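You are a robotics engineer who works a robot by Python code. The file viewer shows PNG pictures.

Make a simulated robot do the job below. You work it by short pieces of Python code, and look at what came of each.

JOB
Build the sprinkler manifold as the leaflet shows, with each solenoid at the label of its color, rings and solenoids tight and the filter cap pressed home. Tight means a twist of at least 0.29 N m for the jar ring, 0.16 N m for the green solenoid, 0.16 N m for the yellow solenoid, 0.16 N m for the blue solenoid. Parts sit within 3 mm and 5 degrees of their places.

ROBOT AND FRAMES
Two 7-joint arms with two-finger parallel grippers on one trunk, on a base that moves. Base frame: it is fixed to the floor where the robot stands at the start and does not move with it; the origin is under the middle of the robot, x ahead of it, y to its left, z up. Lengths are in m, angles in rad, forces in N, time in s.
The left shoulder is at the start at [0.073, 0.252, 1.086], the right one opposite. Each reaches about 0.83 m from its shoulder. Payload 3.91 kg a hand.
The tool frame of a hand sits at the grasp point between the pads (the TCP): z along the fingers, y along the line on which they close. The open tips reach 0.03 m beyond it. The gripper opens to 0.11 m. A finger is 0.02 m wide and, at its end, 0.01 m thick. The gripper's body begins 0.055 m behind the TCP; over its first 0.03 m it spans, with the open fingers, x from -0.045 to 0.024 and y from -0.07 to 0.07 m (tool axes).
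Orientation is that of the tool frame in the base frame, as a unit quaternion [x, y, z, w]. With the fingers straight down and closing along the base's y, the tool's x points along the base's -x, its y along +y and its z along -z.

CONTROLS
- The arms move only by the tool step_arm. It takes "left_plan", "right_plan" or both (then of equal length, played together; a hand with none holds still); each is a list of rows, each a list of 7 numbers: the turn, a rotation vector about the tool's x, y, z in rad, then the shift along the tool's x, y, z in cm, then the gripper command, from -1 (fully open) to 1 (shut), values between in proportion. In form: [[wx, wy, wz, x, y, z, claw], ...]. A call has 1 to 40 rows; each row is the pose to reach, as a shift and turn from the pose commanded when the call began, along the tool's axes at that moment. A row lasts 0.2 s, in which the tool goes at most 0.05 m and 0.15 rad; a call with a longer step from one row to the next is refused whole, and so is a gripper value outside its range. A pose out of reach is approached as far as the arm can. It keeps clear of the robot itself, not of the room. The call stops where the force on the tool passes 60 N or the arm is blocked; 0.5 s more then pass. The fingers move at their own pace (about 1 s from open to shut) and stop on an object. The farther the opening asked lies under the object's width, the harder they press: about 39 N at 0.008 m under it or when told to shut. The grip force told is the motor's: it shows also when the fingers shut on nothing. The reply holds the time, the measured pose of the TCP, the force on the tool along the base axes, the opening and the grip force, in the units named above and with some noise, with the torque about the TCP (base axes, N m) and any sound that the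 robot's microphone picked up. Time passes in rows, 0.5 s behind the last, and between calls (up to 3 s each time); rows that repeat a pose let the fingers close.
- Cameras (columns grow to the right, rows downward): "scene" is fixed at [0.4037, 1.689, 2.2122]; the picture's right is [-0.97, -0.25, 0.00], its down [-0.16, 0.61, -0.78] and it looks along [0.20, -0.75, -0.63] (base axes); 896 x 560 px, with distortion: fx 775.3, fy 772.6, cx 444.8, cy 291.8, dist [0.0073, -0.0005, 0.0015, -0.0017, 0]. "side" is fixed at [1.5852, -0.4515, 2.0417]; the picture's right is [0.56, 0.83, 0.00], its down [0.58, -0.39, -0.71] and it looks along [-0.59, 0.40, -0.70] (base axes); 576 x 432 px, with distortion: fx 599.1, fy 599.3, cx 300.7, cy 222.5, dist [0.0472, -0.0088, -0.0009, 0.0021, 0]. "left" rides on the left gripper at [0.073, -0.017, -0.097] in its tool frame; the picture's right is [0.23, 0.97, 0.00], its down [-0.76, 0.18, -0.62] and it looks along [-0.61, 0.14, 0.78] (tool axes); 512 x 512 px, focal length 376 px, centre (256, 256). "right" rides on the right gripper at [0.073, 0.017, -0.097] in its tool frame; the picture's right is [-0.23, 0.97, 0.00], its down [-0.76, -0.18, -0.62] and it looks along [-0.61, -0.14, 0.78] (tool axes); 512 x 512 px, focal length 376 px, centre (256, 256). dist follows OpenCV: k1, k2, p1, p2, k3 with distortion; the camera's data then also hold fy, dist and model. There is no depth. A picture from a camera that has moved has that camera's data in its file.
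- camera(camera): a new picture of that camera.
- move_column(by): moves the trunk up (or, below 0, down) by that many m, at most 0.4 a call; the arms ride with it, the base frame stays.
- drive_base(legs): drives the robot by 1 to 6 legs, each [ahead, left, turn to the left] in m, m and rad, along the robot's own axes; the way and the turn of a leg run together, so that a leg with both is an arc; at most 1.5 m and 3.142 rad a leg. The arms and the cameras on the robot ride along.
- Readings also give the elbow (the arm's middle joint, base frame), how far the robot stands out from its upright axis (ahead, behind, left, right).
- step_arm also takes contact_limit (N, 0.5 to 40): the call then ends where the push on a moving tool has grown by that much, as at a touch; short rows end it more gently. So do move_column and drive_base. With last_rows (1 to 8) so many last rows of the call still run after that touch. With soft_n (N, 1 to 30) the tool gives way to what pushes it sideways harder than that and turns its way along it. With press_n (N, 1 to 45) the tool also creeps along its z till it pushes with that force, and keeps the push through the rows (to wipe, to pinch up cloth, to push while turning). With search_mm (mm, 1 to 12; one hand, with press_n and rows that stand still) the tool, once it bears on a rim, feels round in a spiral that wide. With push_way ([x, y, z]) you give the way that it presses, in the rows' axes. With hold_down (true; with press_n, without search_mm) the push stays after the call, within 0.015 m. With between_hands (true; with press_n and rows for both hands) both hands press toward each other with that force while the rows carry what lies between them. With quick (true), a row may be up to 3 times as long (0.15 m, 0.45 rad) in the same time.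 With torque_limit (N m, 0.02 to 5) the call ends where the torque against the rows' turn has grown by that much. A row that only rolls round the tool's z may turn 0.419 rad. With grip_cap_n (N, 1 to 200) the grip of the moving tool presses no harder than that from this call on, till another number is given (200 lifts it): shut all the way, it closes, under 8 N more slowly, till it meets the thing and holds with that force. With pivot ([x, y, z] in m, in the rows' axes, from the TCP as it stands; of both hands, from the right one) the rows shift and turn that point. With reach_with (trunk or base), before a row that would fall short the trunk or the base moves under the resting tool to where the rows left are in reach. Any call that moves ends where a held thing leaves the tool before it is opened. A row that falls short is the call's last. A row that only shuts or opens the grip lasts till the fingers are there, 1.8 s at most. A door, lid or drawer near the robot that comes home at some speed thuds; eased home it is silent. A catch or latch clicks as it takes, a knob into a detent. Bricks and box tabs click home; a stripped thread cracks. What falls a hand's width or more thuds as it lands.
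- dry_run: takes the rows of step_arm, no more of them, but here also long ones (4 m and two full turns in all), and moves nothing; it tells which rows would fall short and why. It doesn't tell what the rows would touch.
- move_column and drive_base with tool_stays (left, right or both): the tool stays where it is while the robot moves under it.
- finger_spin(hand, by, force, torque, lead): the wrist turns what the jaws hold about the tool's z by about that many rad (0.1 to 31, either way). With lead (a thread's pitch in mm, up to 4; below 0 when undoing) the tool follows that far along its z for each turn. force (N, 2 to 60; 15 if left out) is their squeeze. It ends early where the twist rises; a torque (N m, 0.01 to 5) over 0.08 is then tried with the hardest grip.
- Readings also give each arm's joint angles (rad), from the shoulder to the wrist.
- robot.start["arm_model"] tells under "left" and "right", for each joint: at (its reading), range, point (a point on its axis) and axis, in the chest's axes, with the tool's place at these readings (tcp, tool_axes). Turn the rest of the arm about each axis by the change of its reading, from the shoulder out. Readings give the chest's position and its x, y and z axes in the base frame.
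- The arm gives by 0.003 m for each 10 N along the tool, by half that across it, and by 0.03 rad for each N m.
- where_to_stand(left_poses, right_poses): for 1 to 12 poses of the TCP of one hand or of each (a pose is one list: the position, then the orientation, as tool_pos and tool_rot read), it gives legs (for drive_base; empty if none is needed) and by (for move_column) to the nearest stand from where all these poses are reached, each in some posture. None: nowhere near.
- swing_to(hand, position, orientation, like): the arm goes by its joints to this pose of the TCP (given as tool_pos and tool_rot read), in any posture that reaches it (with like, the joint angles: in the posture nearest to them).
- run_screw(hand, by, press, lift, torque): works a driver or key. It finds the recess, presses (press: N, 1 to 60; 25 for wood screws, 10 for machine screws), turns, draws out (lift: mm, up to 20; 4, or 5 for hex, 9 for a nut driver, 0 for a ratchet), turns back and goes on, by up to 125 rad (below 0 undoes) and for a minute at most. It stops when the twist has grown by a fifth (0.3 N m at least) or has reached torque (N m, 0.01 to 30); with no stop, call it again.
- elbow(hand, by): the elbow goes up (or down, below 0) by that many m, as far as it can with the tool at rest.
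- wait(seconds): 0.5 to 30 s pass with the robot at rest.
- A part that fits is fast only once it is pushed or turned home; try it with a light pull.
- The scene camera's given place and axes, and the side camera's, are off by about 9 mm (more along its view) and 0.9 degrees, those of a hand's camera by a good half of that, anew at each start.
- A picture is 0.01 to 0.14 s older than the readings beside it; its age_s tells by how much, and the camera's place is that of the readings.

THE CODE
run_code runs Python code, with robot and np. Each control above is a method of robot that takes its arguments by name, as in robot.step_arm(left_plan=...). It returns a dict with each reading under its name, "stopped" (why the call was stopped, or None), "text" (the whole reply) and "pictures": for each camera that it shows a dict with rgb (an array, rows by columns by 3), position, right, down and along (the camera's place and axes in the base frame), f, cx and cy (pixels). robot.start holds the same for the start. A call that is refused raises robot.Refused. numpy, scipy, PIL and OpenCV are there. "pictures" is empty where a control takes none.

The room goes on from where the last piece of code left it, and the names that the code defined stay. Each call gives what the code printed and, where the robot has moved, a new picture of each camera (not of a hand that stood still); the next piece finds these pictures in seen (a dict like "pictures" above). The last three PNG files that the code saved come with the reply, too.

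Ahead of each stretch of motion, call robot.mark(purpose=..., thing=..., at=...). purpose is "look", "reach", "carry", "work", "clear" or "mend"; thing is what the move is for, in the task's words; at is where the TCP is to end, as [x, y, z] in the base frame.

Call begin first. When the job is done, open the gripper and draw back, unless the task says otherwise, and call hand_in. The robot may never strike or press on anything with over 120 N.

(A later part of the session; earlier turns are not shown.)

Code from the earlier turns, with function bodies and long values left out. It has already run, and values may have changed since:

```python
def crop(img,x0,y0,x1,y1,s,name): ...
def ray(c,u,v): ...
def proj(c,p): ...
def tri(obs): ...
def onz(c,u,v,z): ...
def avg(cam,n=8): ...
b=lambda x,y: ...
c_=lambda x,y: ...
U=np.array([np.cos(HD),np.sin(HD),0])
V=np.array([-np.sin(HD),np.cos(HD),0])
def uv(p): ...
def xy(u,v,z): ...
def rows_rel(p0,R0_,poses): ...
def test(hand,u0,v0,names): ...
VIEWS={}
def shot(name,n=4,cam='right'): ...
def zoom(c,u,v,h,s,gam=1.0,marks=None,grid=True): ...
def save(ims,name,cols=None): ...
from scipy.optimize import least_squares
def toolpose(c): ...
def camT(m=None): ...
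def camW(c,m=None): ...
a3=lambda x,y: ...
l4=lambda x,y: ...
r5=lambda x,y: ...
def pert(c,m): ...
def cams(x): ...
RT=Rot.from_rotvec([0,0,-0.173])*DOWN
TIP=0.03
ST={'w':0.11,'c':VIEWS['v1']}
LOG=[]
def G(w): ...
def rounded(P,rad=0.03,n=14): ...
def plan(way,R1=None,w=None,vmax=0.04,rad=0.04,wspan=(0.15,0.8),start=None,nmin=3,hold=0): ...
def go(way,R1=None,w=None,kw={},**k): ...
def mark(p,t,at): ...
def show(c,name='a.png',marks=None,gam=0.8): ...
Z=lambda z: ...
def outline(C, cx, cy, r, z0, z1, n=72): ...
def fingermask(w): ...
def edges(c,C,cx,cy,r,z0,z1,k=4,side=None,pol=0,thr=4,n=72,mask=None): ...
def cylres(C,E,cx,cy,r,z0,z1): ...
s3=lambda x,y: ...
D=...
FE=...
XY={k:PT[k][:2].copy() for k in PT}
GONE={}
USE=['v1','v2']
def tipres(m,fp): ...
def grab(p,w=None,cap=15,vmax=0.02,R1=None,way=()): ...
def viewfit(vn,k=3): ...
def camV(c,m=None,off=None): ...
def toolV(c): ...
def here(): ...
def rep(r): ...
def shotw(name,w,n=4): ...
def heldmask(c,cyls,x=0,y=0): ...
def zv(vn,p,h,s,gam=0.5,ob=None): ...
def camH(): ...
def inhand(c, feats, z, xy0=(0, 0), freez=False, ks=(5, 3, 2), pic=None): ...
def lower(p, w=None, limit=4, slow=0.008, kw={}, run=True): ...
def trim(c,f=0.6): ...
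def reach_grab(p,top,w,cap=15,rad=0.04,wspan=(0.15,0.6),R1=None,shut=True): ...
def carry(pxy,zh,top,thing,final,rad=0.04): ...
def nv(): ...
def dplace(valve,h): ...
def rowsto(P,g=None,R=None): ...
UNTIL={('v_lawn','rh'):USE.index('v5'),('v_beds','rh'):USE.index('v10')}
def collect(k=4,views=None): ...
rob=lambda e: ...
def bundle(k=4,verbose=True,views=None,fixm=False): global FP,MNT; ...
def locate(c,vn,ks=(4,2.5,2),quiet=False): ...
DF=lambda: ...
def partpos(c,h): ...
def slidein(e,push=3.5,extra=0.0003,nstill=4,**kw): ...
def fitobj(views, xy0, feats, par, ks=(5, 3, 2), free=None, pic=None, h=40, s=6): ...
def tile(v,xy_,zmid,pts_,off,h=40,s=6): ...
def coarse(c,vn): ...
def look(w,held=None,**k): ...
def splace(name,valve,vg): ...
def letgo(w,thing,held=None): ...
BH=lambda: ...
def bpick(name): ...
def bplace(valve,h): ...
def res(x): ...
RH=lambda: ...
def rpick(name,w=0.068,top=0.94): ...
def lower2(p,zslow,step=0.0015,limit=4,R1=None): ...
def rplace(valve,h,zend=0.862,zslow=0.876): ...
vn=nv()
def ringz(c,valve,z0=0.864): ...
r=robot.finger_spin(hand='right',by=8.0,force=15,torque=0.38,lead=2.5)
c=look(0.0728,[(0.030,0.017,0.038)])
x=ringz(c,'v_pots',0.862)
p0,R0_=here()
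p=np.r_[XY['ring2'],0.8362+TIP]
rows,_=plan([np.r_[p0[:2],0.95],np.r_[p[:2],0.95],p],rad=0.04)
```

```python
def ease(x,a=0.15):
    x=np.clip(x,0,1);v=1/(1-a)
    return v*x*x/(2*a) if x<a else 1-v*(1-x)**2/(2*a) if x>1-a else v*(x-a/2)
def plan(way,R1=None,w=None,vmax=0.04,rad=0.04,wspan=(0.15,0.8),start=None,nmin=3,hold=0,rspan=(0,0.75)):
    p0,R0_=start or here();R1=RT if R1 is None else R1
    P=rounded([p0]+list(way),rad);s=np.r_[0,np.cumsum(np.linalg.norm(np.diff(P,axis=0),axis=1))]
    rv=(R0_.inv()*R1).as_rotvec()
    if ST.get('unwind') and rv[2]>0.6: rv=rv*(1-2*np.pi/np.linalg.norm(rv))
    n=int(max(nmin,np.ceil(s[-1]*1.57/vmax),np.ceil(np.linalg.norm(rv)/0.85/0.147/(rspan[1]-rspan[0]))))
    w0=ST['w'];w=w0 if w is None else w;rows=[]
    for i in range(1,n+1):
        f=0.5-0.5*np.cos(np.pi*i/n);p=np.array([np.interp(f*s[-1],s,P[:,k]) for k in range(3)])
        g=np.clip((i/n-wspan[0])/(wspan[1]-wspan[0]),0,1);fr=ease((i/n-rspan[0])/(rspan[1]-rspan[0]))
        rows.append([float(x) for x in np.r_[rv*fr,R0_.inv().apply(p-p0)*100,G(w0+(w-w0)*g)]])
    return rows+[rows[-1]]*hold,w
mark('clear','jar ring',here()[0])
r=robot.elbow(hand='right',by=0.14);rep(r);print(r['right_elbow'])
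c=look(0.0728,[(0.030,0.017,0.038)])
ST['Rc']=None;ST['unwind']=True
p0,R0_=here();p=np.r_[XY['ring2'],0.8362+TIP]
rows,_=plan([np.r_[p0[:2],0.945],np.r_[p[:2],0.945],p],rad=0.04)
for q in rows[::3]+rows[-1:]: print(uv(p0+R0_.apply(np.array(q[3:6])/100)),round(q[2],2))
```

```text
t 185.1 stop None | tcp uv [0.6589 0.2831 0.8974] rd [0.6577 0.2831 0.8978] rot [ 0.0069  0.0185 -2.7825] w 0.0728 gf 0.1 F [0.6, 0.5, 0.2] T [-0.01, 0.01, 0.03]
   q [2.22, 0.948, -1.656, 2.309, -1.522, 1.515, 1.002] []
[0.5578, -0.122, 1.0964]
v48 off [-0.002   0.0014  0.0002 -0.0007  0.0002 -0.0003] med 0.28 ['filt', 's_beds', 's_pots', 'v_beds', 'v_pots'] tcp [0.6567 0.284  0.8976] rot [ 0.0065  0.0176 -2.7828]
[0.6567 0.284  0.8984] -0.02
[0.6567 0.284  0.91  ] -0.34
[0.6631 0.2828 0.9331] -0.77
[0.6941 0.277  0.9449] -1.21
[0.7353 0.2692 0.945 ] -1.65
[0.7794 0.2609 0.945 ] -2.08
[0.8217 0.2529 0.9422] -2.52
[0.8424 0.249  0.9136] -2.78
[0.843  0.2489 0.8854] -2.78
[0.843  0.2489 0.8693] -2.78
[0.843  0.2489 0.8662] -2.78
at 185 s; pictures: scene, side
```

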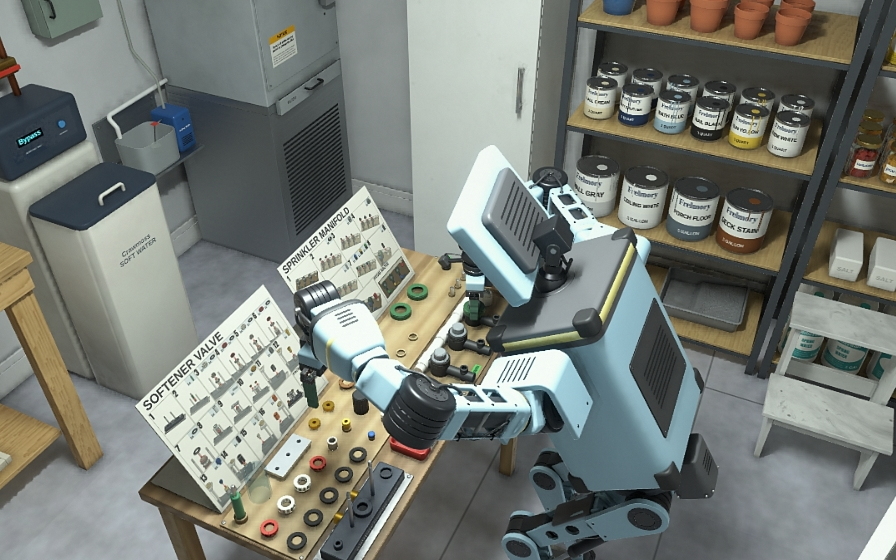

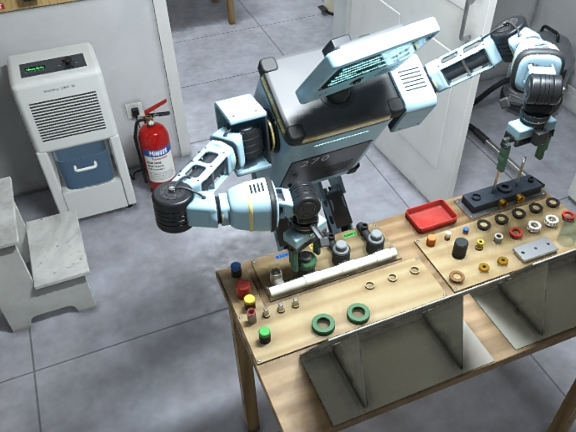

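```python
def hover(pxy,zh,top,w,thing,final,rspan=(0,0.9),wspan=(0.3,0.8),held=None):
    p0,_=here();mark('reach',thing,final)
    r=go([np.r_[p0[:2],top],np.r_[pxy,top],np.r_[pxy,zh]],w=w,rad=0.04,rspan=rspan,wspan=wspan);ST['Rc']=RT
    print('elbow',r['right_elbow'],'quat',r['right_tool_rot'])
    return look(w)
p=np.r_[XY['ring2'],0.8362+TIP]
c=hover(p[:2],0.90,0.945,0.070,'jar ring',p)
```

```text
t 190.2 stop None | tcp uv [0.8459 0.2478 0.9003] rd [0.8454 0.2468 0.9004] rot [ 0.0059 -0.0005  0.0003] w 0.0702 gf 0.0 F [0.0, -0.9, 0.8] T [0.02, -0.04, -0.01]
   q [2.145, 0.731, -1.588, 1.555, -1.543, 1.571, -2.318] ["right joints allow a turn about the tool's z of: [5.236, -0.698]"]
elbow [0.6156, -0.076, 1.0885] quat [0.086, 0.996, 0.002, -0.001]
v49 off [-0.0011  0.001   0.0006  0.      0.0004  0.0006] med 0.23 ['ring2', 'ring3'] tcp [0.8446 0.2486 0.9008] rot [ 0.0059 -0.0001  0.0008]
at 190 s; pictures: scene, right, side
```

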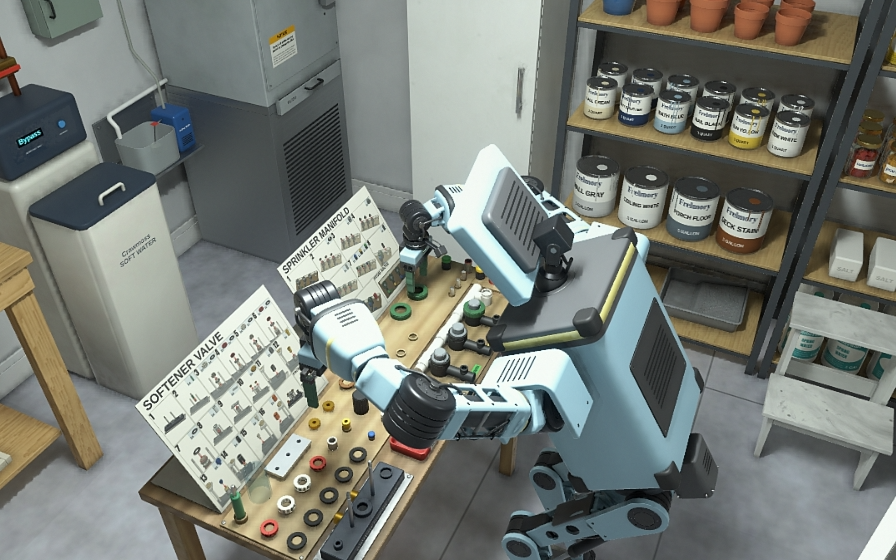

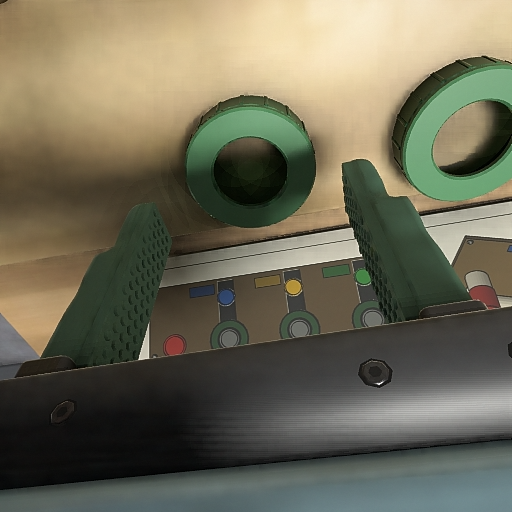

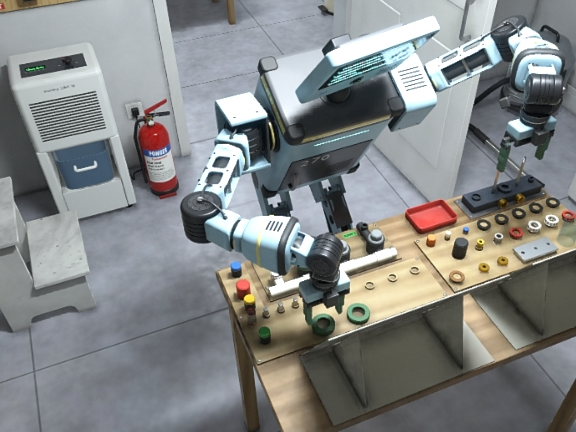

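```python
def rgrab(name):
    p=np.r_[XY[name],0.8362+TIP]
    r=grab(p,cap=20);ST['Rc']=RT;GONE[name]=len(USE)
    c=look(0.0577,[(0.031,0.017,0.038)]);d=np.r_[XY[name],D['zB']]-toolV(c)[0];print('expected',uv(d))
    return inhand(c,RH(),d[2],xy0=(d-V*(d@V))[:2],ks=(4,2.5,2),freez=True)
def rplace(valve,h,zend=0.8690):
    seatp=np.r_[XY[valve],zend];pf=seatp-h
    carry(pf[:2],0.884-h[2],0.952,'jar ring',pf,rad=0.03)
    UNTIL[(valve,'rv')]=UNTIL[(valve,'rvi')]=len(USE)
    HM=[(0.030,-h[2]-0.016,-h[2])]
    c=look(0.0577,HM);e=partpos(c,h)-seatp;print('part - seat',uv(e));assert np.linalg.norm(e[:2])<0.004
    r=lower2(toolV(c)[0]-e,0.877-h[2])
    c2=look(0.0577,HM);e=partpos(c2,h)-seatp;print('part - seat',uv(e),'bottom z',e[2]+zend)
    inhand(c2,RH()[:1],h[2],xy0=h[:2],ks=(2.5,2))
    save([zoom(c,251,190,95,4,0.55),zoom(c2,251,190,95,4,0.55)],'a.png');return e,HM,seatp
trim(c,0.5)
h=rgrab('ring2')
assert abs(h[2]+0.035)<0.003 and np.linalg.norm(h[:2])<0.002
e,HM,seatp=rplace('v_beds',h)
```

```text
t 192.4 stop None | tcp uv [0.8445 0.2493 0.8646] rd [0.8424 0.2487 0.8645] rot [-0.0017 -0.      0.0012] w 0.0573 gf 18.5 F [-0.5, 0.2, 0.5] T [0.01, 0.0, -0.01]
   q [2.087, 0.731, -1.609, 1.564, -1.593, 1.517, -2.306] ["right joints allow a turn about the tool's z of: [5.236, -0.698]"]
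v50 off [-0.0009  0.0007  0.0002  0.0001  0.0002  0.0003] med 0.29 ['ring3'] tcp [0.8434 0.2498 0.8648] rot [-0.0016  0.0002  0.0014]
expected [-0.0004 -0.0009 -0.0332]
in hand uvz [ 0.0003  0.0003 -0.0342] n [66, 71] med 0.38
t 195.4 stop None | tcp uv [0.6596 0.3885 0.9208] rd [0.6589 0.3885 0.921 ] rot [-0.0021 -0.0011 -0.0004] w 0.0572 gf 18.5 F [1.1, 0.2, -1.3] T [-0.02, -0.01, -0.02]
   q [2.204, 0.585, -1.557, 2.185, -1.477, 1.583, -1.539] ["right joints allow a turn about the tool's z of: [4.538, -1.396]"]
v51 off [ 0.     -0.0003 -0.0011 -0.0012  0.0006  0.0005] med 0.17 ['n2', 'n3', 'p3', 'pn2', 'pn3', 's_beds', 'v_beds', 'v_lawn', 'v_pots'] tcp [0.6596 0.3881 0.9198] rot [-0.0033 -0.0006  0.0001]
part - seat [ 0.001  -0.0005  0.0166]
t 198.0 stop stopped in row 10 (right hand): the force on the tool changed by as much as was asked; the commanded pose now lies on the row's line, as far along as the tool got | tcp uv [0.6585 0.3889 0.9032] rd [0.6579 0.3874 0.903 ] rot [-0.0027 -0.0032 -0.0013] w 0.0572 gf 19.3 F [0.8, 1.1, -0.1] T [0.02, -0.03, -0.03]
   q [2.173, 0.585, -1.578, 2.194, -1.52, 1.566, -1.532] ["right joints allow a turn about the tool's z of: [4.538, -1.396]", "stopped in row 10 (right hand): the force on the tool changed by as much as was asked; the commanded pose now lies on the row's line, as far along as the tool got"]
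v52 off [-0.0002 -0.0003  0.0003  0.      0.0005  0.0011] med 0.17 ['n2', 'n3', 'pn3', 's_beds', 'v_beds', 'v_lawn', 'v_pots'] tcp [0.6583 0.3886 0.9034] rot [-0.0027 -0.0027 -0.0003]
part - seat [-0.0003  0.0001  0.0003] bottom z 0.8692655158408827
in hand uvz [ 0.0005  0.0004 -0.0342] n [64] med 0.22
at 198 s; pictures: scene, right, side, a.png
```

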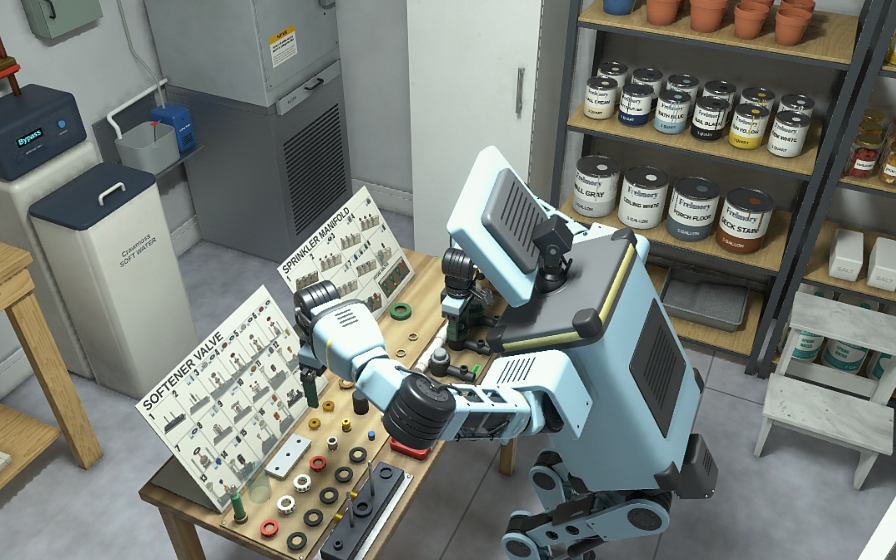

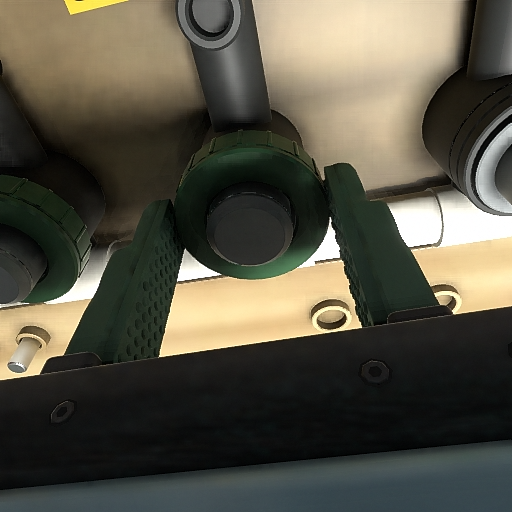

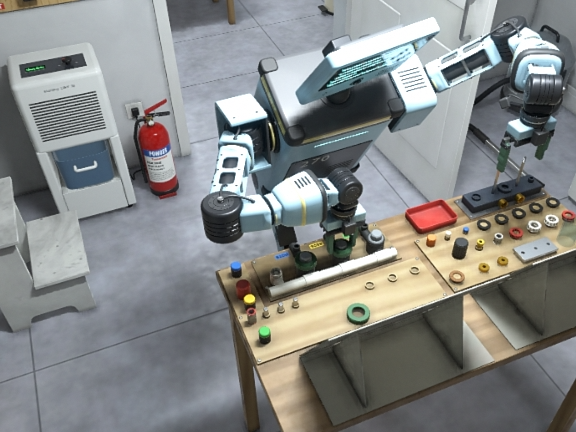

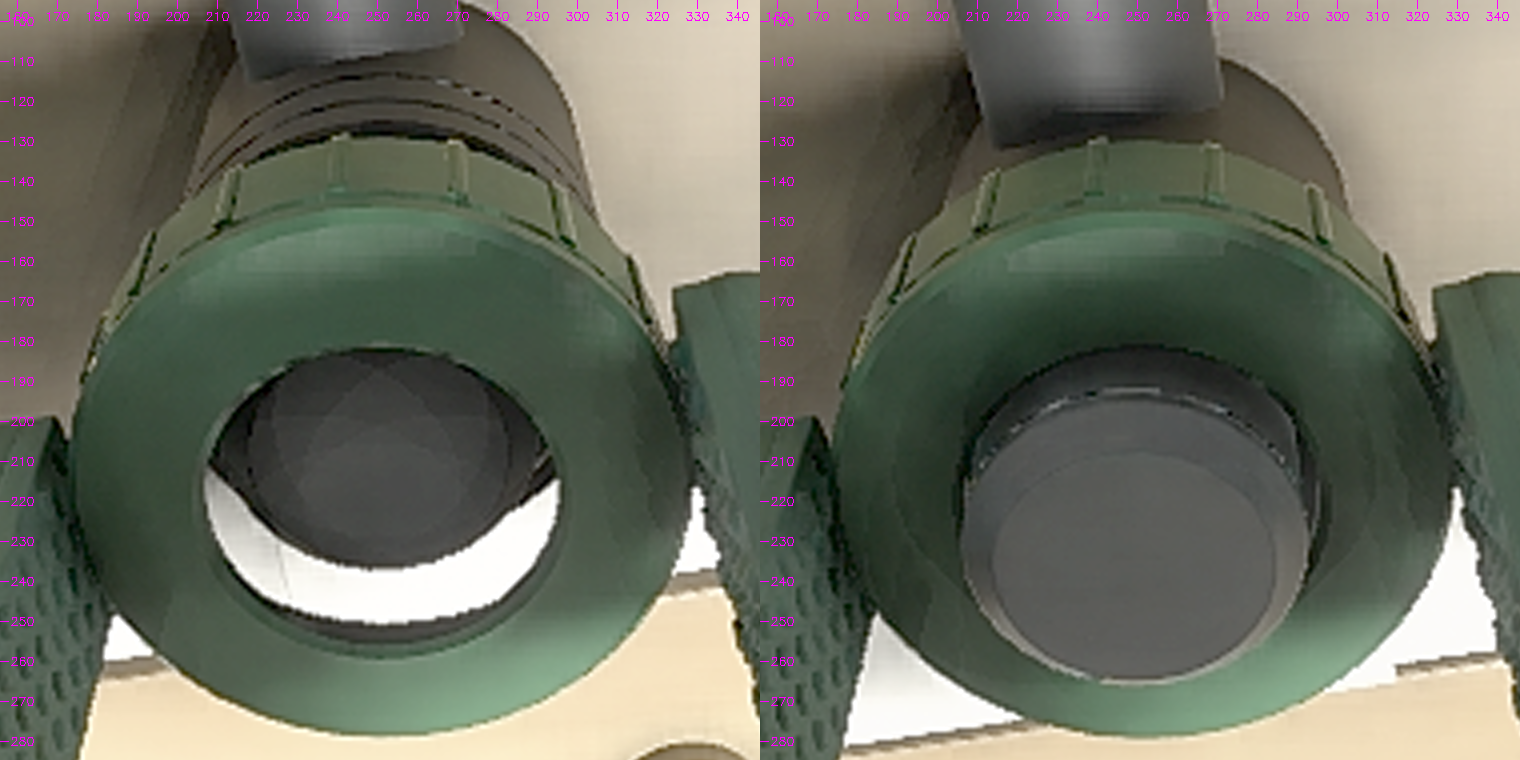

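```python
p0,_=here();mark('work','jar ring',p0-Z(0.007))
r=robot.finger_spin(hand='right',by=23.0,force=15,torque=0.38,lead=2.5)
rep(r);print(r['right_elbow'],uv(np.array(r['right_elbow'])))
ST['w']=r['right_grip_width'];ST['Rc']=None
c=look(ST['w'],[(0.030,0.017,0.038)]);x=ringz(c,'v_beds',0.8625)
```

```text
t 262.9 stop the twist at the wrist rose to the torque asked for | tcp uv [0.6615 0.3891 0.8978] rd [0.6606 0.389  0.8983] rot [ 0.0023 -0.0045 -2.8392] w 0.0721 gf 0.1 F [0.0, 0.4, 0.3] T [0.02, 0.0, 0.0]
   q [1.747, 0.51, -1.147, 2.187, -1.71, 1.946, 1.281] ['fingers rolled: 19.042', 'strokes: 8', 'stopped: the twist at the wrist rose to the torque asked for']
[0.6455, -0.0176, 0.9799] [0.6377 0.1014 0.9799]
v53 off [-0.0029  0.0006 -0.0002  0.0003  0.0002  0.0009] med 0.29 ['s_beds', 's_lawn', 'v_beds', 'v_lawn', 'v_pots'] tcp [0.6586 0.3891 0.8977] rot [ 0.0021 -0.0041 -2.8383]
ring at [0.6591 0.3889 0.8624] off centre [0.0002 0.0001 0.    ] 0.1903557258920974
at 263 s; pictures: scene, right, side
```

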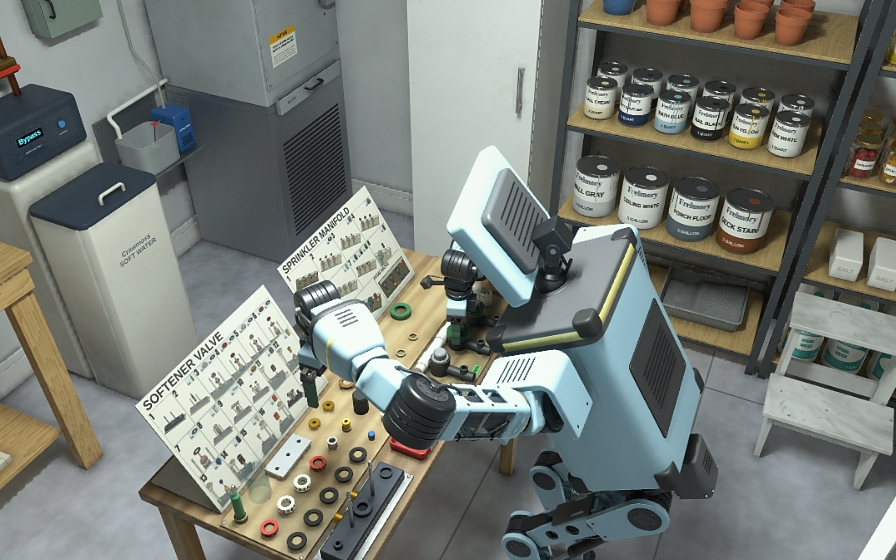

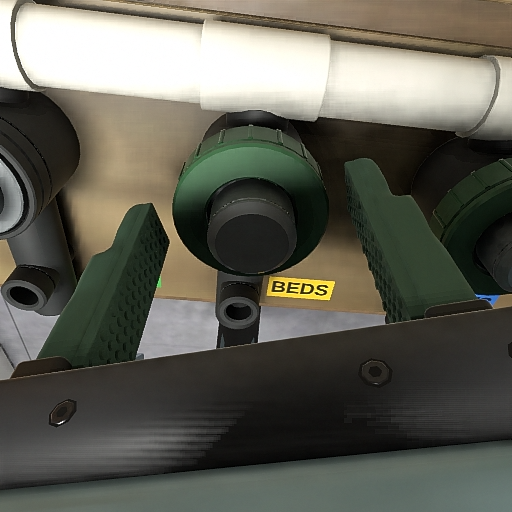

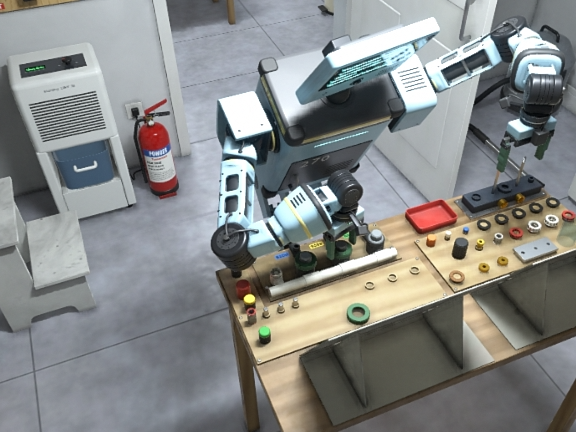

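```python
XY['ring3']=XY['ring3'].copy()
p=np.r_[XY['ring3'],0.8362+TIP]
c=hover(p[:2],0.90,0.945,0.070,'jar ring',p)
print(uv(np.array(eval(LOG[-1].split('right_elbow: ')[1].split('\n')[0]))))
```

```text
t 268.5 stop None | tcp uv [0.851  0.3436 0.9005] rd [0.8496 0.3422 0.8989] rot [-0.0005 -0.0037 -0.0009] w 0.0709 gf 0.1 F [0.1, 1.3, -0.2] T [0.0, 0.02, 0.01]
   q [2.066, 0.506, -1.433, 1.487, -1.634, 1.674, -2.164] ["right joints allow a turn about the tool's z of: [5.236, -0.698]"]
elbow [0.6634, -0.0203, 1.0589] quat [0.086, 0.996, -0.001, 0.002]
v54 off [-0.0018 -0.0004  0.0007 -0.0002  0.0005 -0.0002] med 0.29 ['ring3'] tcp [0.8493 0.3429 0.9012] rot [-0.0006 -0.0032 -0.0011]
[0.6558 0.1021 1.0589]
at 269 s; pictures: scene, right, side
```

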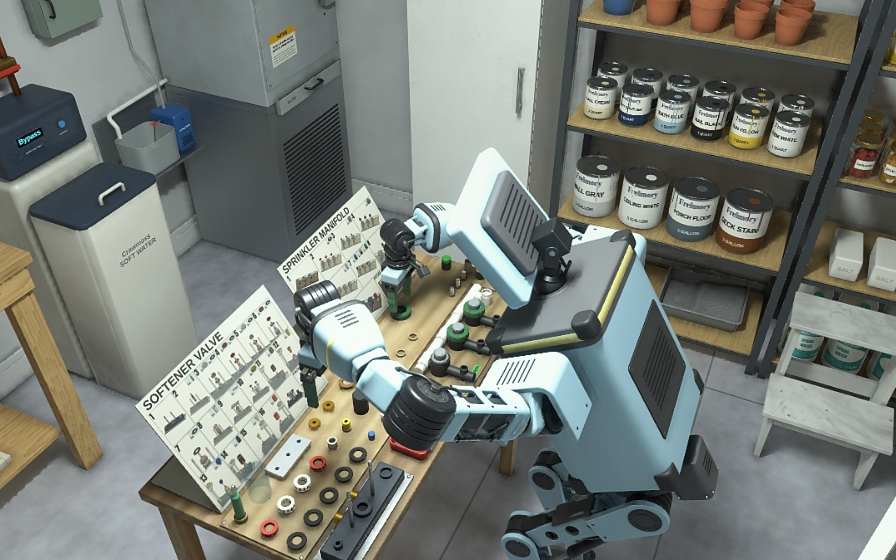

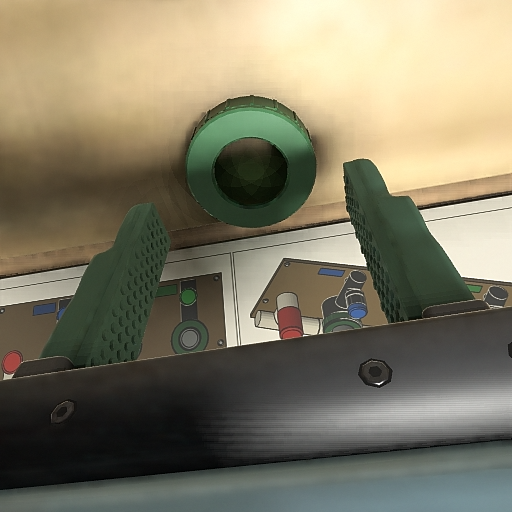

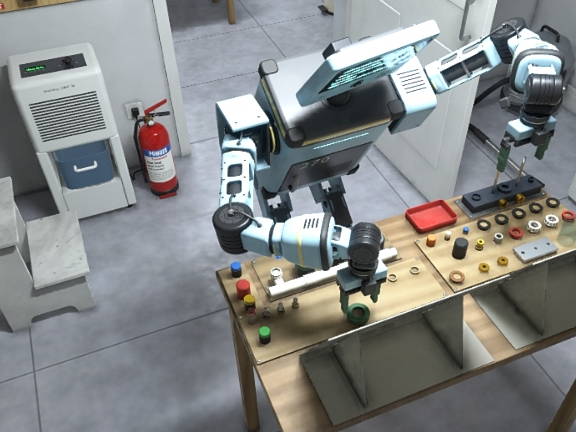

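```python
p=np.r_[XY['ring3'],0.8368+TIP]+0.0009*U
r=grab(p,cap=20);ST['Rc']=RT
c=look(0.0577);GONE['ring3']=len(USE)-1
d=np.r_[XY['ring3'],D['zB']]-toolV(c)[0];print('expected',uv(d))
h=inhand(c,RH(),d[2],xy0=(d-V*(d@V))[:2],ks=(4,2.5,2),freez=True)
assert abs(h[2]+0.035)<0.003 and np.linalg.norm(h[:2])<0.0025
e,HM,seatp=rplace('v_lawn',h)
print(uv(np.array(eval(LOG[-1].split('right_elbow: ')[1].split('\n')[0]))))
```

```text
t 270.8 stop None | tcp uv [0.8505 0.3428 0.8669] rd [0.8506 0.3427 0.8678] rot [-0.0023 -0.005  -0.0034] w 0.0572 gf 17.7 F [-0.4, 0.1, 0.0] T [0.01, -0.01, 0.0]
   q [2.016, 0.506, -1.456, 1.484, -1.674, 1.623, -2.169] ["right joints allow a turn about the tool's z of: [5.236, -0.698]"]
v55 off [-0.0004 -0.0001  0.0009  0.      0.     -0.    ] med 0.34 ['ring3'] tcp [0.8502 0.3427 0.8678] rot [-0.0023 -0.005  -0.0034]
expected [-0.0019  0.0003 -0.0363]
in hand uvz [-0.0018  0.0003 -0.0367] n [64, 72] med 0.37
t 274.0 stop None | tcp uv [0.6628 0.4946 0.919 ] rd [0.6617 0.4931 0.9189] rot [-0.0018 -0.0043 -0.001 ] w 0.0572 gf 18.2 F [-0.1, -0.1, -0.8] T [-0.02, 0.0, -0.03]
   q [2.079, 0.244, -1.429, 1.958, -1.562, 1.709, -1.426] ["right joints allow a turn about the tool's z of: [4.363, -1.571]"]
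v56 off [-0.0005 -0.0012  0.     -0.001   0.0006 -0.0017] med 0.16 ['n2', 'n3', 's_lawn', 'screw3', 'screw6', 'v_beds', 'v_lawn'] tcp [0.6624 0.4931 0.919 ] rot [-0.0029 -0.0037 -0.0027]
part - seat [0.0001 0.0001 0.0133]
t 276.4 stop stopped in row 9 (right hand): the force on the tool changed by as much as was asked; the commanded pose now lies on the row's line, as far along as the tool got | tcp uv [0.6624 0.4933 0.9063] rd [0.6615 0.4941 0.9057] rot [-0.0001 -0.0037 -0.0011] w 0.0571 gf 18.0 F [-0.1, 1.6, -0.3] T [0.05, 0.05, 0.01]
   q [2.058, 0.246, -1.449, 1.962, -1.59, 1.691, -1.428] ["right joints allow a turn about the tool's z of: [4.363, -1.571]", "stopped in row 9 (right hand): the force on the tool changed by as much as was asked; the commanded pose now lies on the row's line, as far along as the tool got"]
v57 off [-0.      0.0001  0.0002 -0.001   0.0005 -0.0014] med 0.15 ['n2', 'n3', 's_lawn', 'screw3', 'screw6', 'v_beds', 'v_lawn'] tcp [0.6623 0.4931 0.9064] rot [-0.0011 -0.0033 -0.0026]
part - seat [-0.      0.0002  0.0007] bottom z 0.8697342488288703
in hand uvz [-0.002   0.0003 -0.0367] n [66] med 0.33
[0.6775 0.187  1.059 ]
at 276 s; pictures: scene, right, side, a.png
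```

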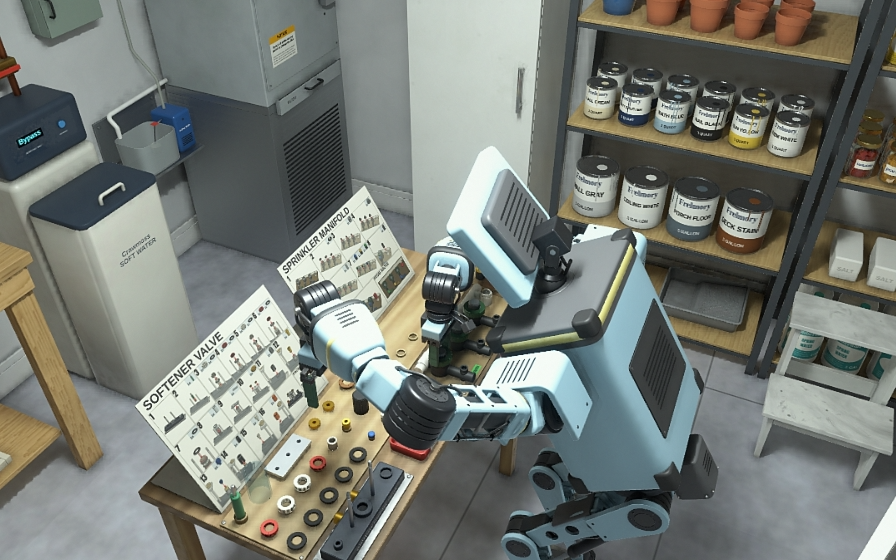

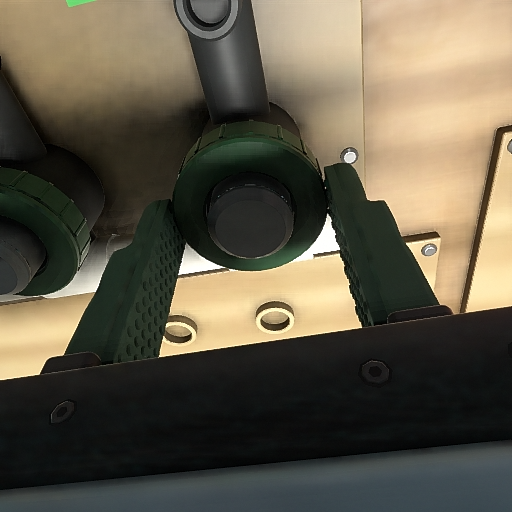

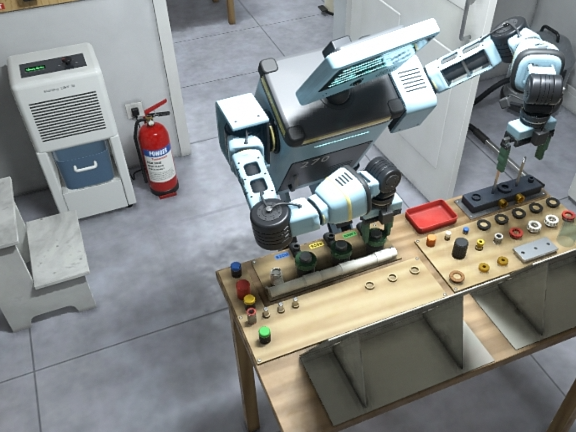

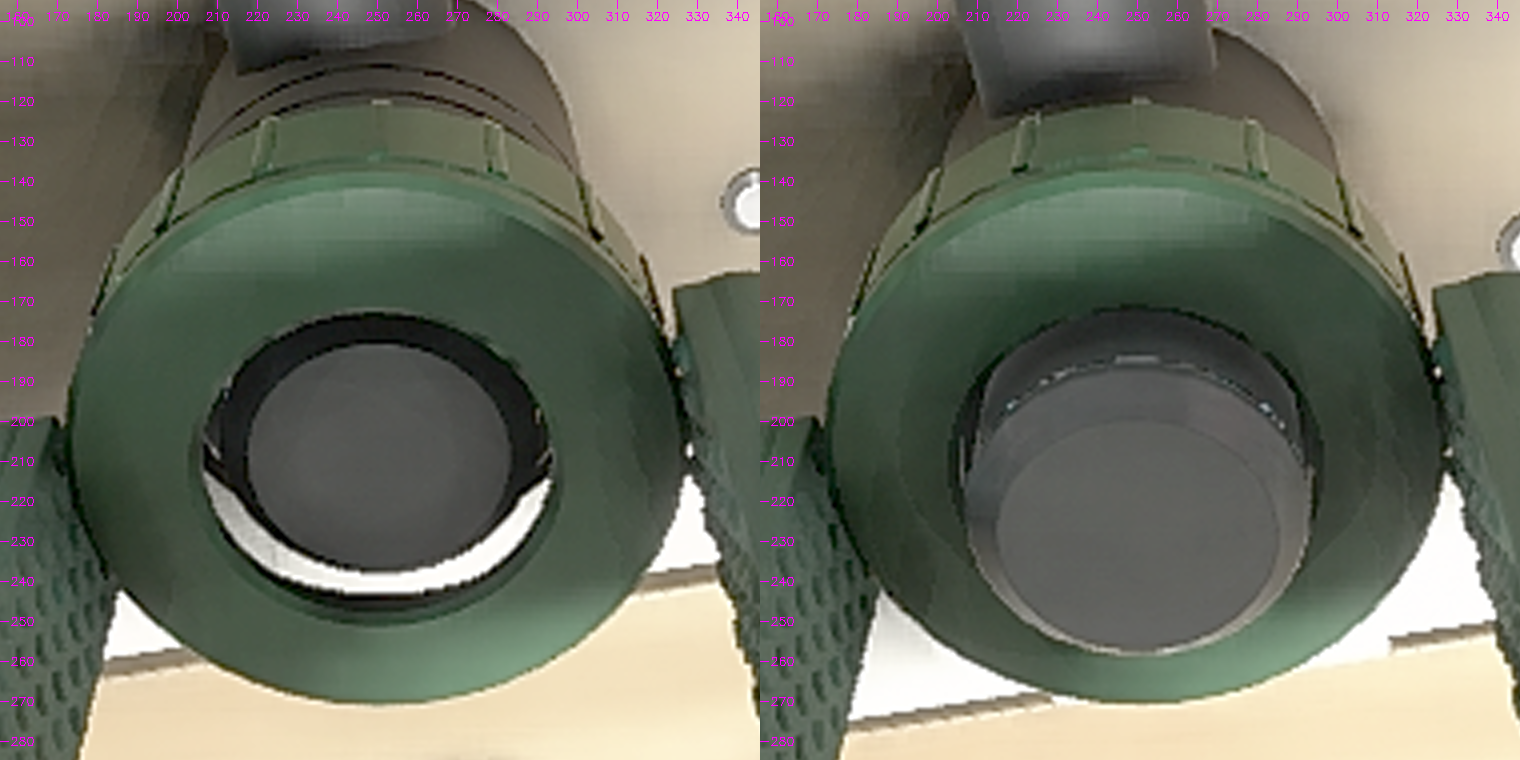

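```python
p0,_=here();mark('work','jar ring',p0-Z(0.007))
r=robot.finger_spin(hand='right',by=23.0,force=15,torque=0.38,lead=2.5)
rep(r);print(r['right_elbow'],uv(np.array(r['right_elbow'])))
ST['w']=r['right_grip_width'];ST['Rc']=None
c=look(ST['w'],[(0.030,0.017,0.040)]);x=ringz(c,'v_lawn',0.8625)
```

```text
t 342.1 stop the twist at the wrist rose to the torque asked for | tcp uv [0.6623 0.4947 0.8979] rd [0.6621 0.4918 0.8995] rot [-0.0094 -0.0069 -2.8221] w 0.0728 gf 0.2 F [-0.2, -1.0, 0.2] T [-0.04, -0.01, -0.01]
   q [1.894, 0.215, -1.311, 1.955, -1.696, 1.85, 1.375] ['fingers rolled: 18.85', 'strokes: 8', 'stopped: the twist at the wrist rose to the torque asked for']
[0.6992, 0.0667, 1.0108] [0.675  0.1942 1.0108]
v58 off [-0.0022 -0.0007  0.0011 -0.0006  0.0007  0.0003] med 0.34 ['s_lawn', 'screw6', 'v_beds', 'v_lawn'] tcp [0.6602 0.4935 0.899 ] rot [-0.0105 -0.0075 -2.8218]
ring at [0.6608 0.4933 0.8623] off centre [0.0002 0.0001 0.    ] 0.16795703094992218
at 342 s; pictures: scene, right, side
```

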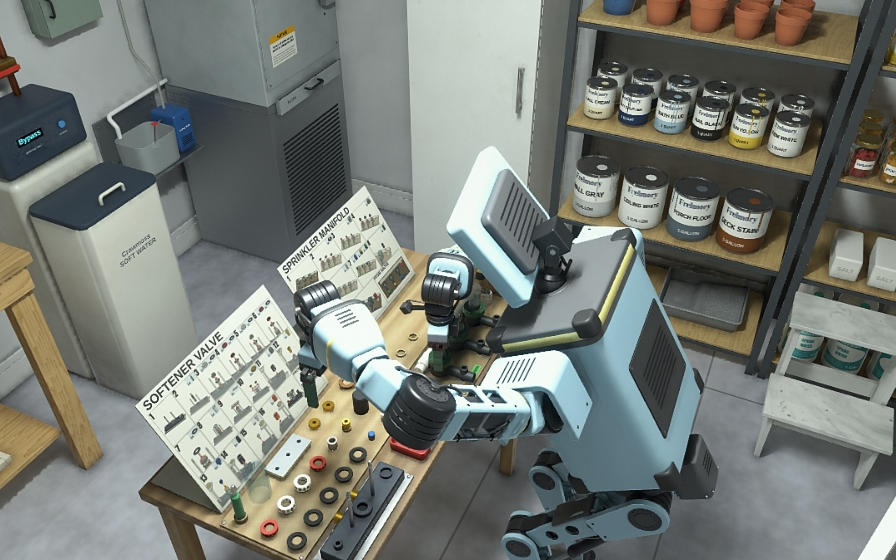

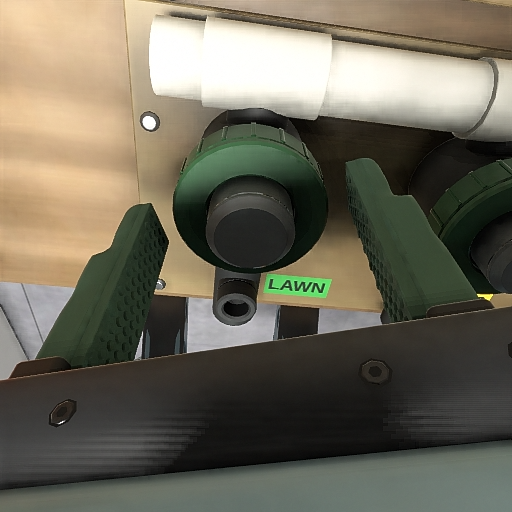

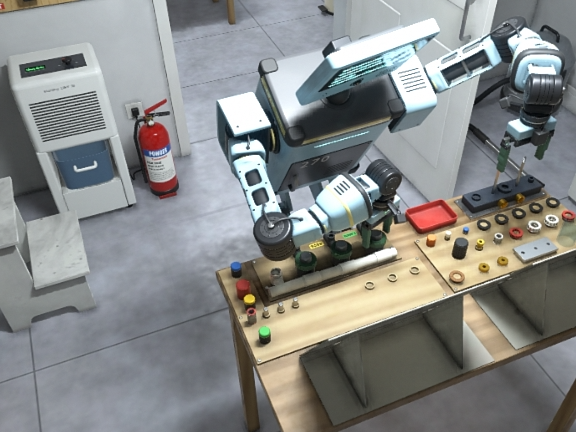

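```python
ims=[]
for v,o in(('v5','s_lawn'),('v57','s_lawn'),('v58','s_lawn'),('v53','s_beds'),('v47','s_pots'),('v17','s_pots')):
    C=camV(VIEWS[v]);q=proj(C,np.r_[XY[o],0.864]);ims.append(zoom(VIEWS[v],q[0],q[1],40,6,0.6,[outline(C,*XY[o],r_,z_,z_,24)[0] for r_,z_ in((D['rbo'],D['zbo']),(D['rbi'],D['zbo']),(0.006,0.854))]))
save(ims,'a.png',3)
ims=[]
for v,o in(('v21','p3'),('v21','p2'),('v19','p1')):
    C=camV(VIEWS[v]);q=proj(C,np.r_[XY[o],0.845]);ims.append(zoom(VIEWS[v],q[0],q[1],48,5,0.7,[outline(C,*XY[o],D['rp'],D['zpn'],D['zp'],36)[0]]))
save(ims,'b.png',3)
print({k:round(float(D[k]),4) for k in('rp','zp','zpn','rpn','rbo','rbi','zbo')},{k:uv(np.r_[XY[k],0]) for k in('p1','p2','p3','pn1','pn2','pn3','s_pots','s_beds','s_lawn')})
p0,R0_=here();sh=0.06*U
seq=[('p3',0.93),('p3',0.878),('s_lawn',0.93),('s_lawn',0.90),('p2',0.88),('s_beds',0.93),('p1',0.88),('s_pots',0.945),('s_pots',0.90),('blue',0.95),('blue',0.875),('s_pots',0.945),('green',0.95),('green',0.875),('s_lawn',0.95)]
rv=(R0_.inv()*RT).as_rotvec()
print(robot.dry_run(right_plan=[[float(x) for x in np.r_[rv,R0_.inv().apply(np.r_[XY[n_],z]+sh-p0)*100,0]] for n_,z in seq])['text'])
```

```text
{'rp': 0.0058, 'zp': 0.858, 'zpn': 0.8379, 'rpn': 0.0098, 'rbo': 0.0095, 'rbi': 0.0074, 'zbo': 0.8655} {'p1': array([0.7531, 0.1328, 0.    ]), 'p2': array([0.7537, 0.1727, 0.    ]), 'p3': array([0.7545, 0.2124, 0.    ]), 'pn1': array([0.7531, 0.133 , 0.    ]), 'pn2': array([0.7537, 0.1727, 0.    ]), 'pn3': array([0.7544, 0.2125, 0.    ]), 's_pots': array([0.5926, 0.2855, 0.    ]), 's_beds': array([0.5944, 0.39  , 0.    ]), 's_lawn': array([0.596 , 0.4945, 0.    ])}
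every row is in reach
at 342 s; pictures: scene, side, a.png, b.png
```

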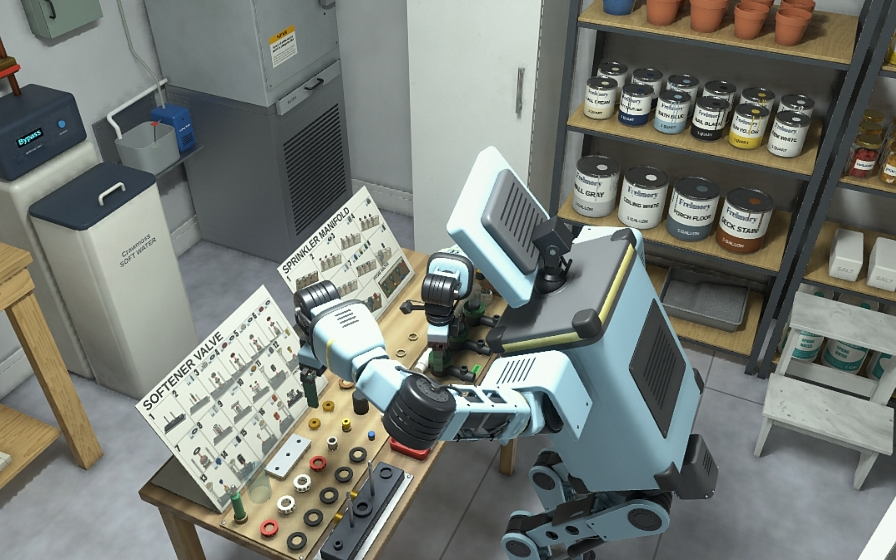

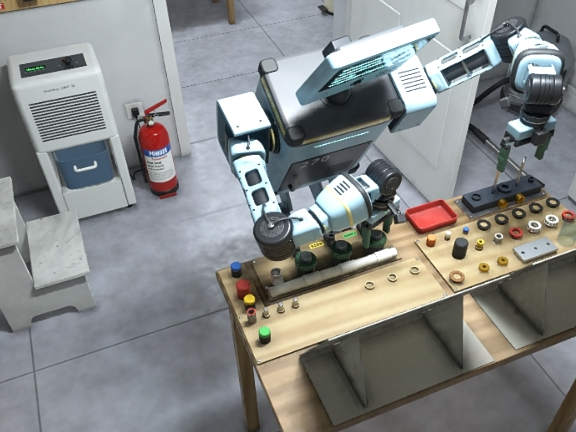

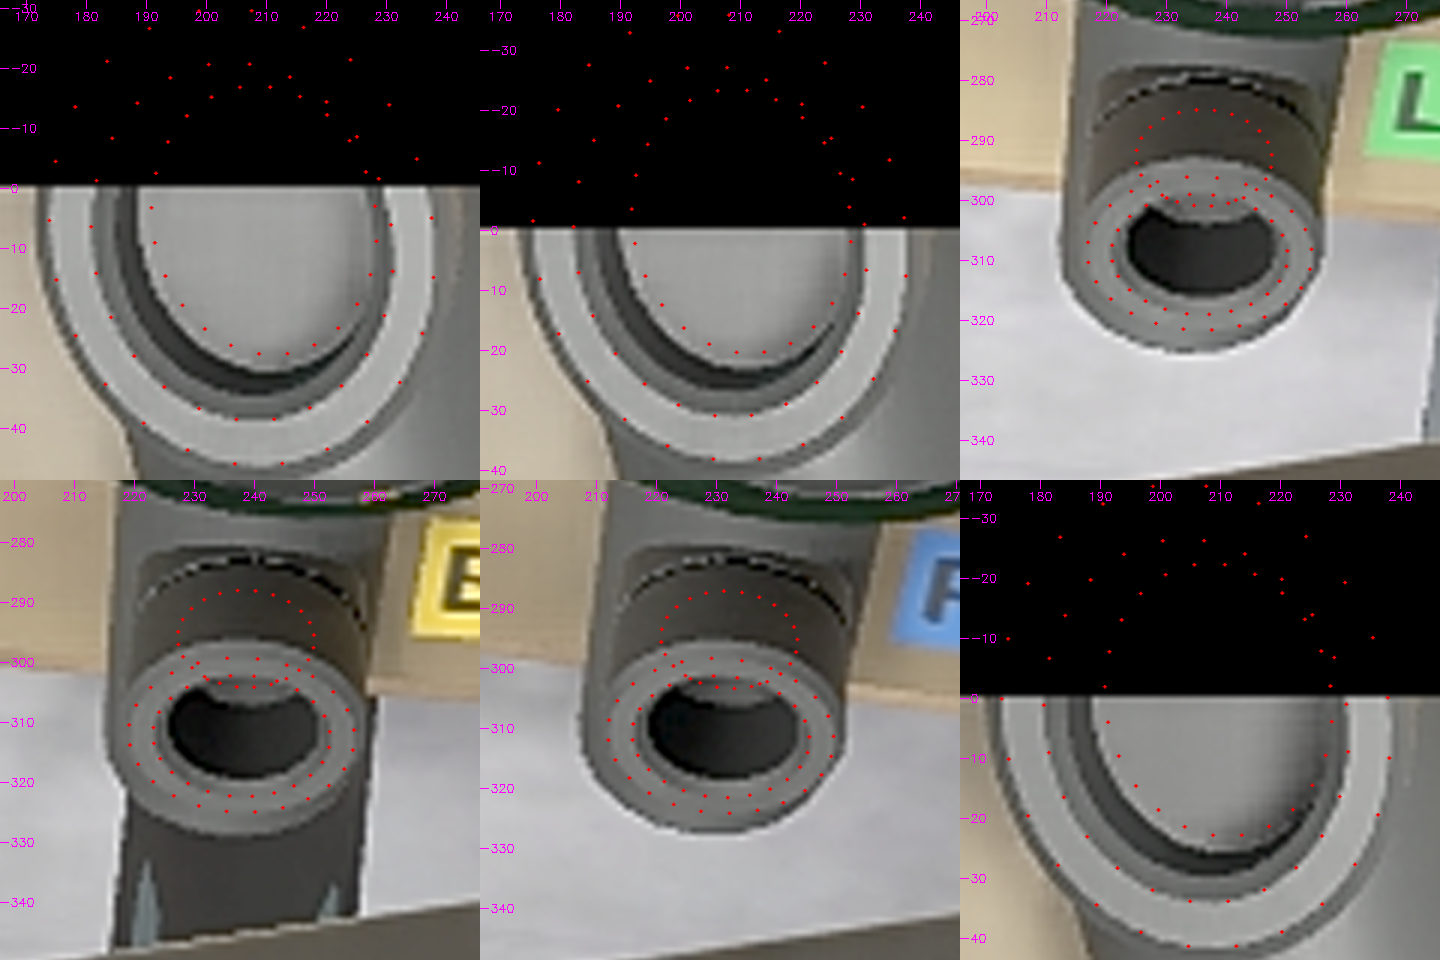

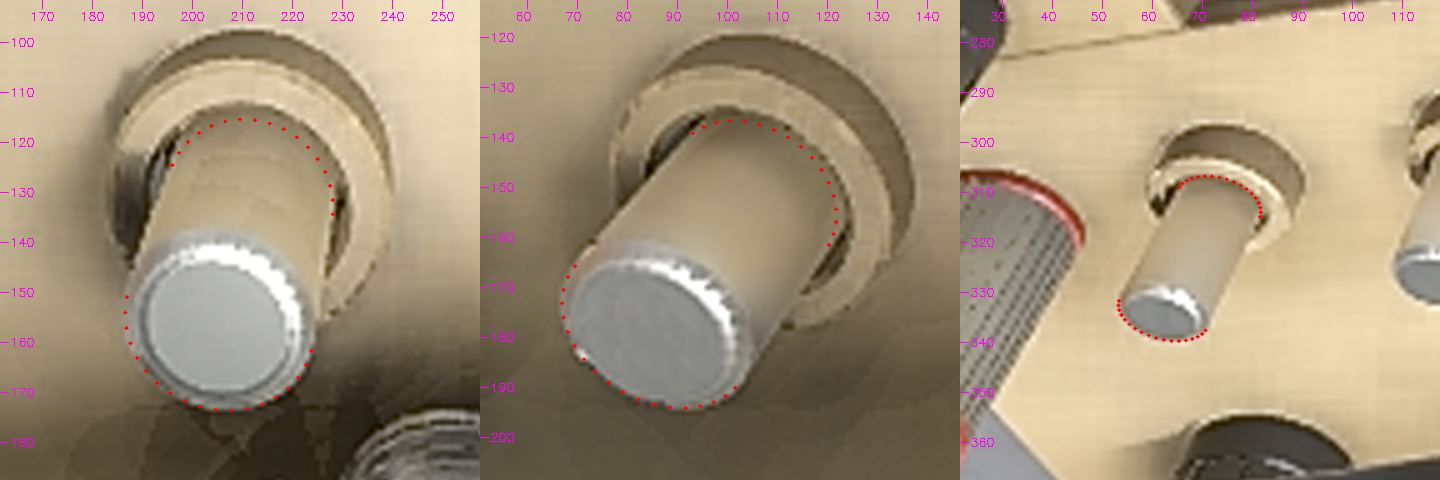

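```python
p=np.r_[XY['p3'],0.846+TIP]
p0,_=here();mark('reach','plunger',p)
r=go([np.r_[p0[:2],0.945],np.r_[p[:2],0.945],np.r_[p[:2],0.912]],w=0.024,rad=0.04,rspan=(0,0.9),wspan=(0.4,0.85));ST['Rc']=RT
r=robot.drive_base(legs=[[-0.06,0,0]],tool_stays='right');rep(r);print(uv(np.array(r['robot x, y, heading'])),r['right_elbow'])
c=look(0.024)
show(c,'a.png',[o[3] for o in c['ob']],gam=0.7)
```

```text
t 347.8 stop None | tcp uv [0.7569 0.2133 0.9119] rd [0.754  0.2128 0.9111] rot [-0.0001 -0.0024  0.0039] w 0.0248 gf 0.2 F [-0.7, 0.1, -0.1] T [-0.06, 0.0, 0.0]
   q [2.037, 0.984, -1.391, 1.951, -1.573, 1.689, -2.18] ["right joints allow a turn about the tool's z of: [5.061, -0.698]"]
t 349.9 stop None | tcp uv [0.7563 0.2126 0.9121] rd [0.7554 0.2126 0.9128] rot [ 0.0009 -0.0022  0.0021] w 0.0248 gf 0.0 F [-0.1, -0.2, 0.1] T [0.02, 0.0, -0.02]
   q [2.042, 0.859, -1.388, 1.695, -1.606, 1.7, -2.313] []
[ 0.2089  0.4853 -0.169 ] [0.5233, -0.0916, 1.064]
v59 off [ 0.0003  0.0013  0.001   0.0001 -0.0001  0.0003] med 0.26 ['green', 'p1', 'p2', 'p3', 'pn1', 'pn2', 'pn3'] tcp [0.7563 0.214  0.9132] rot [ 0.001  -0.0023  0.0024]
at 350 s; pictures: scene, right, left, side, a.png
```

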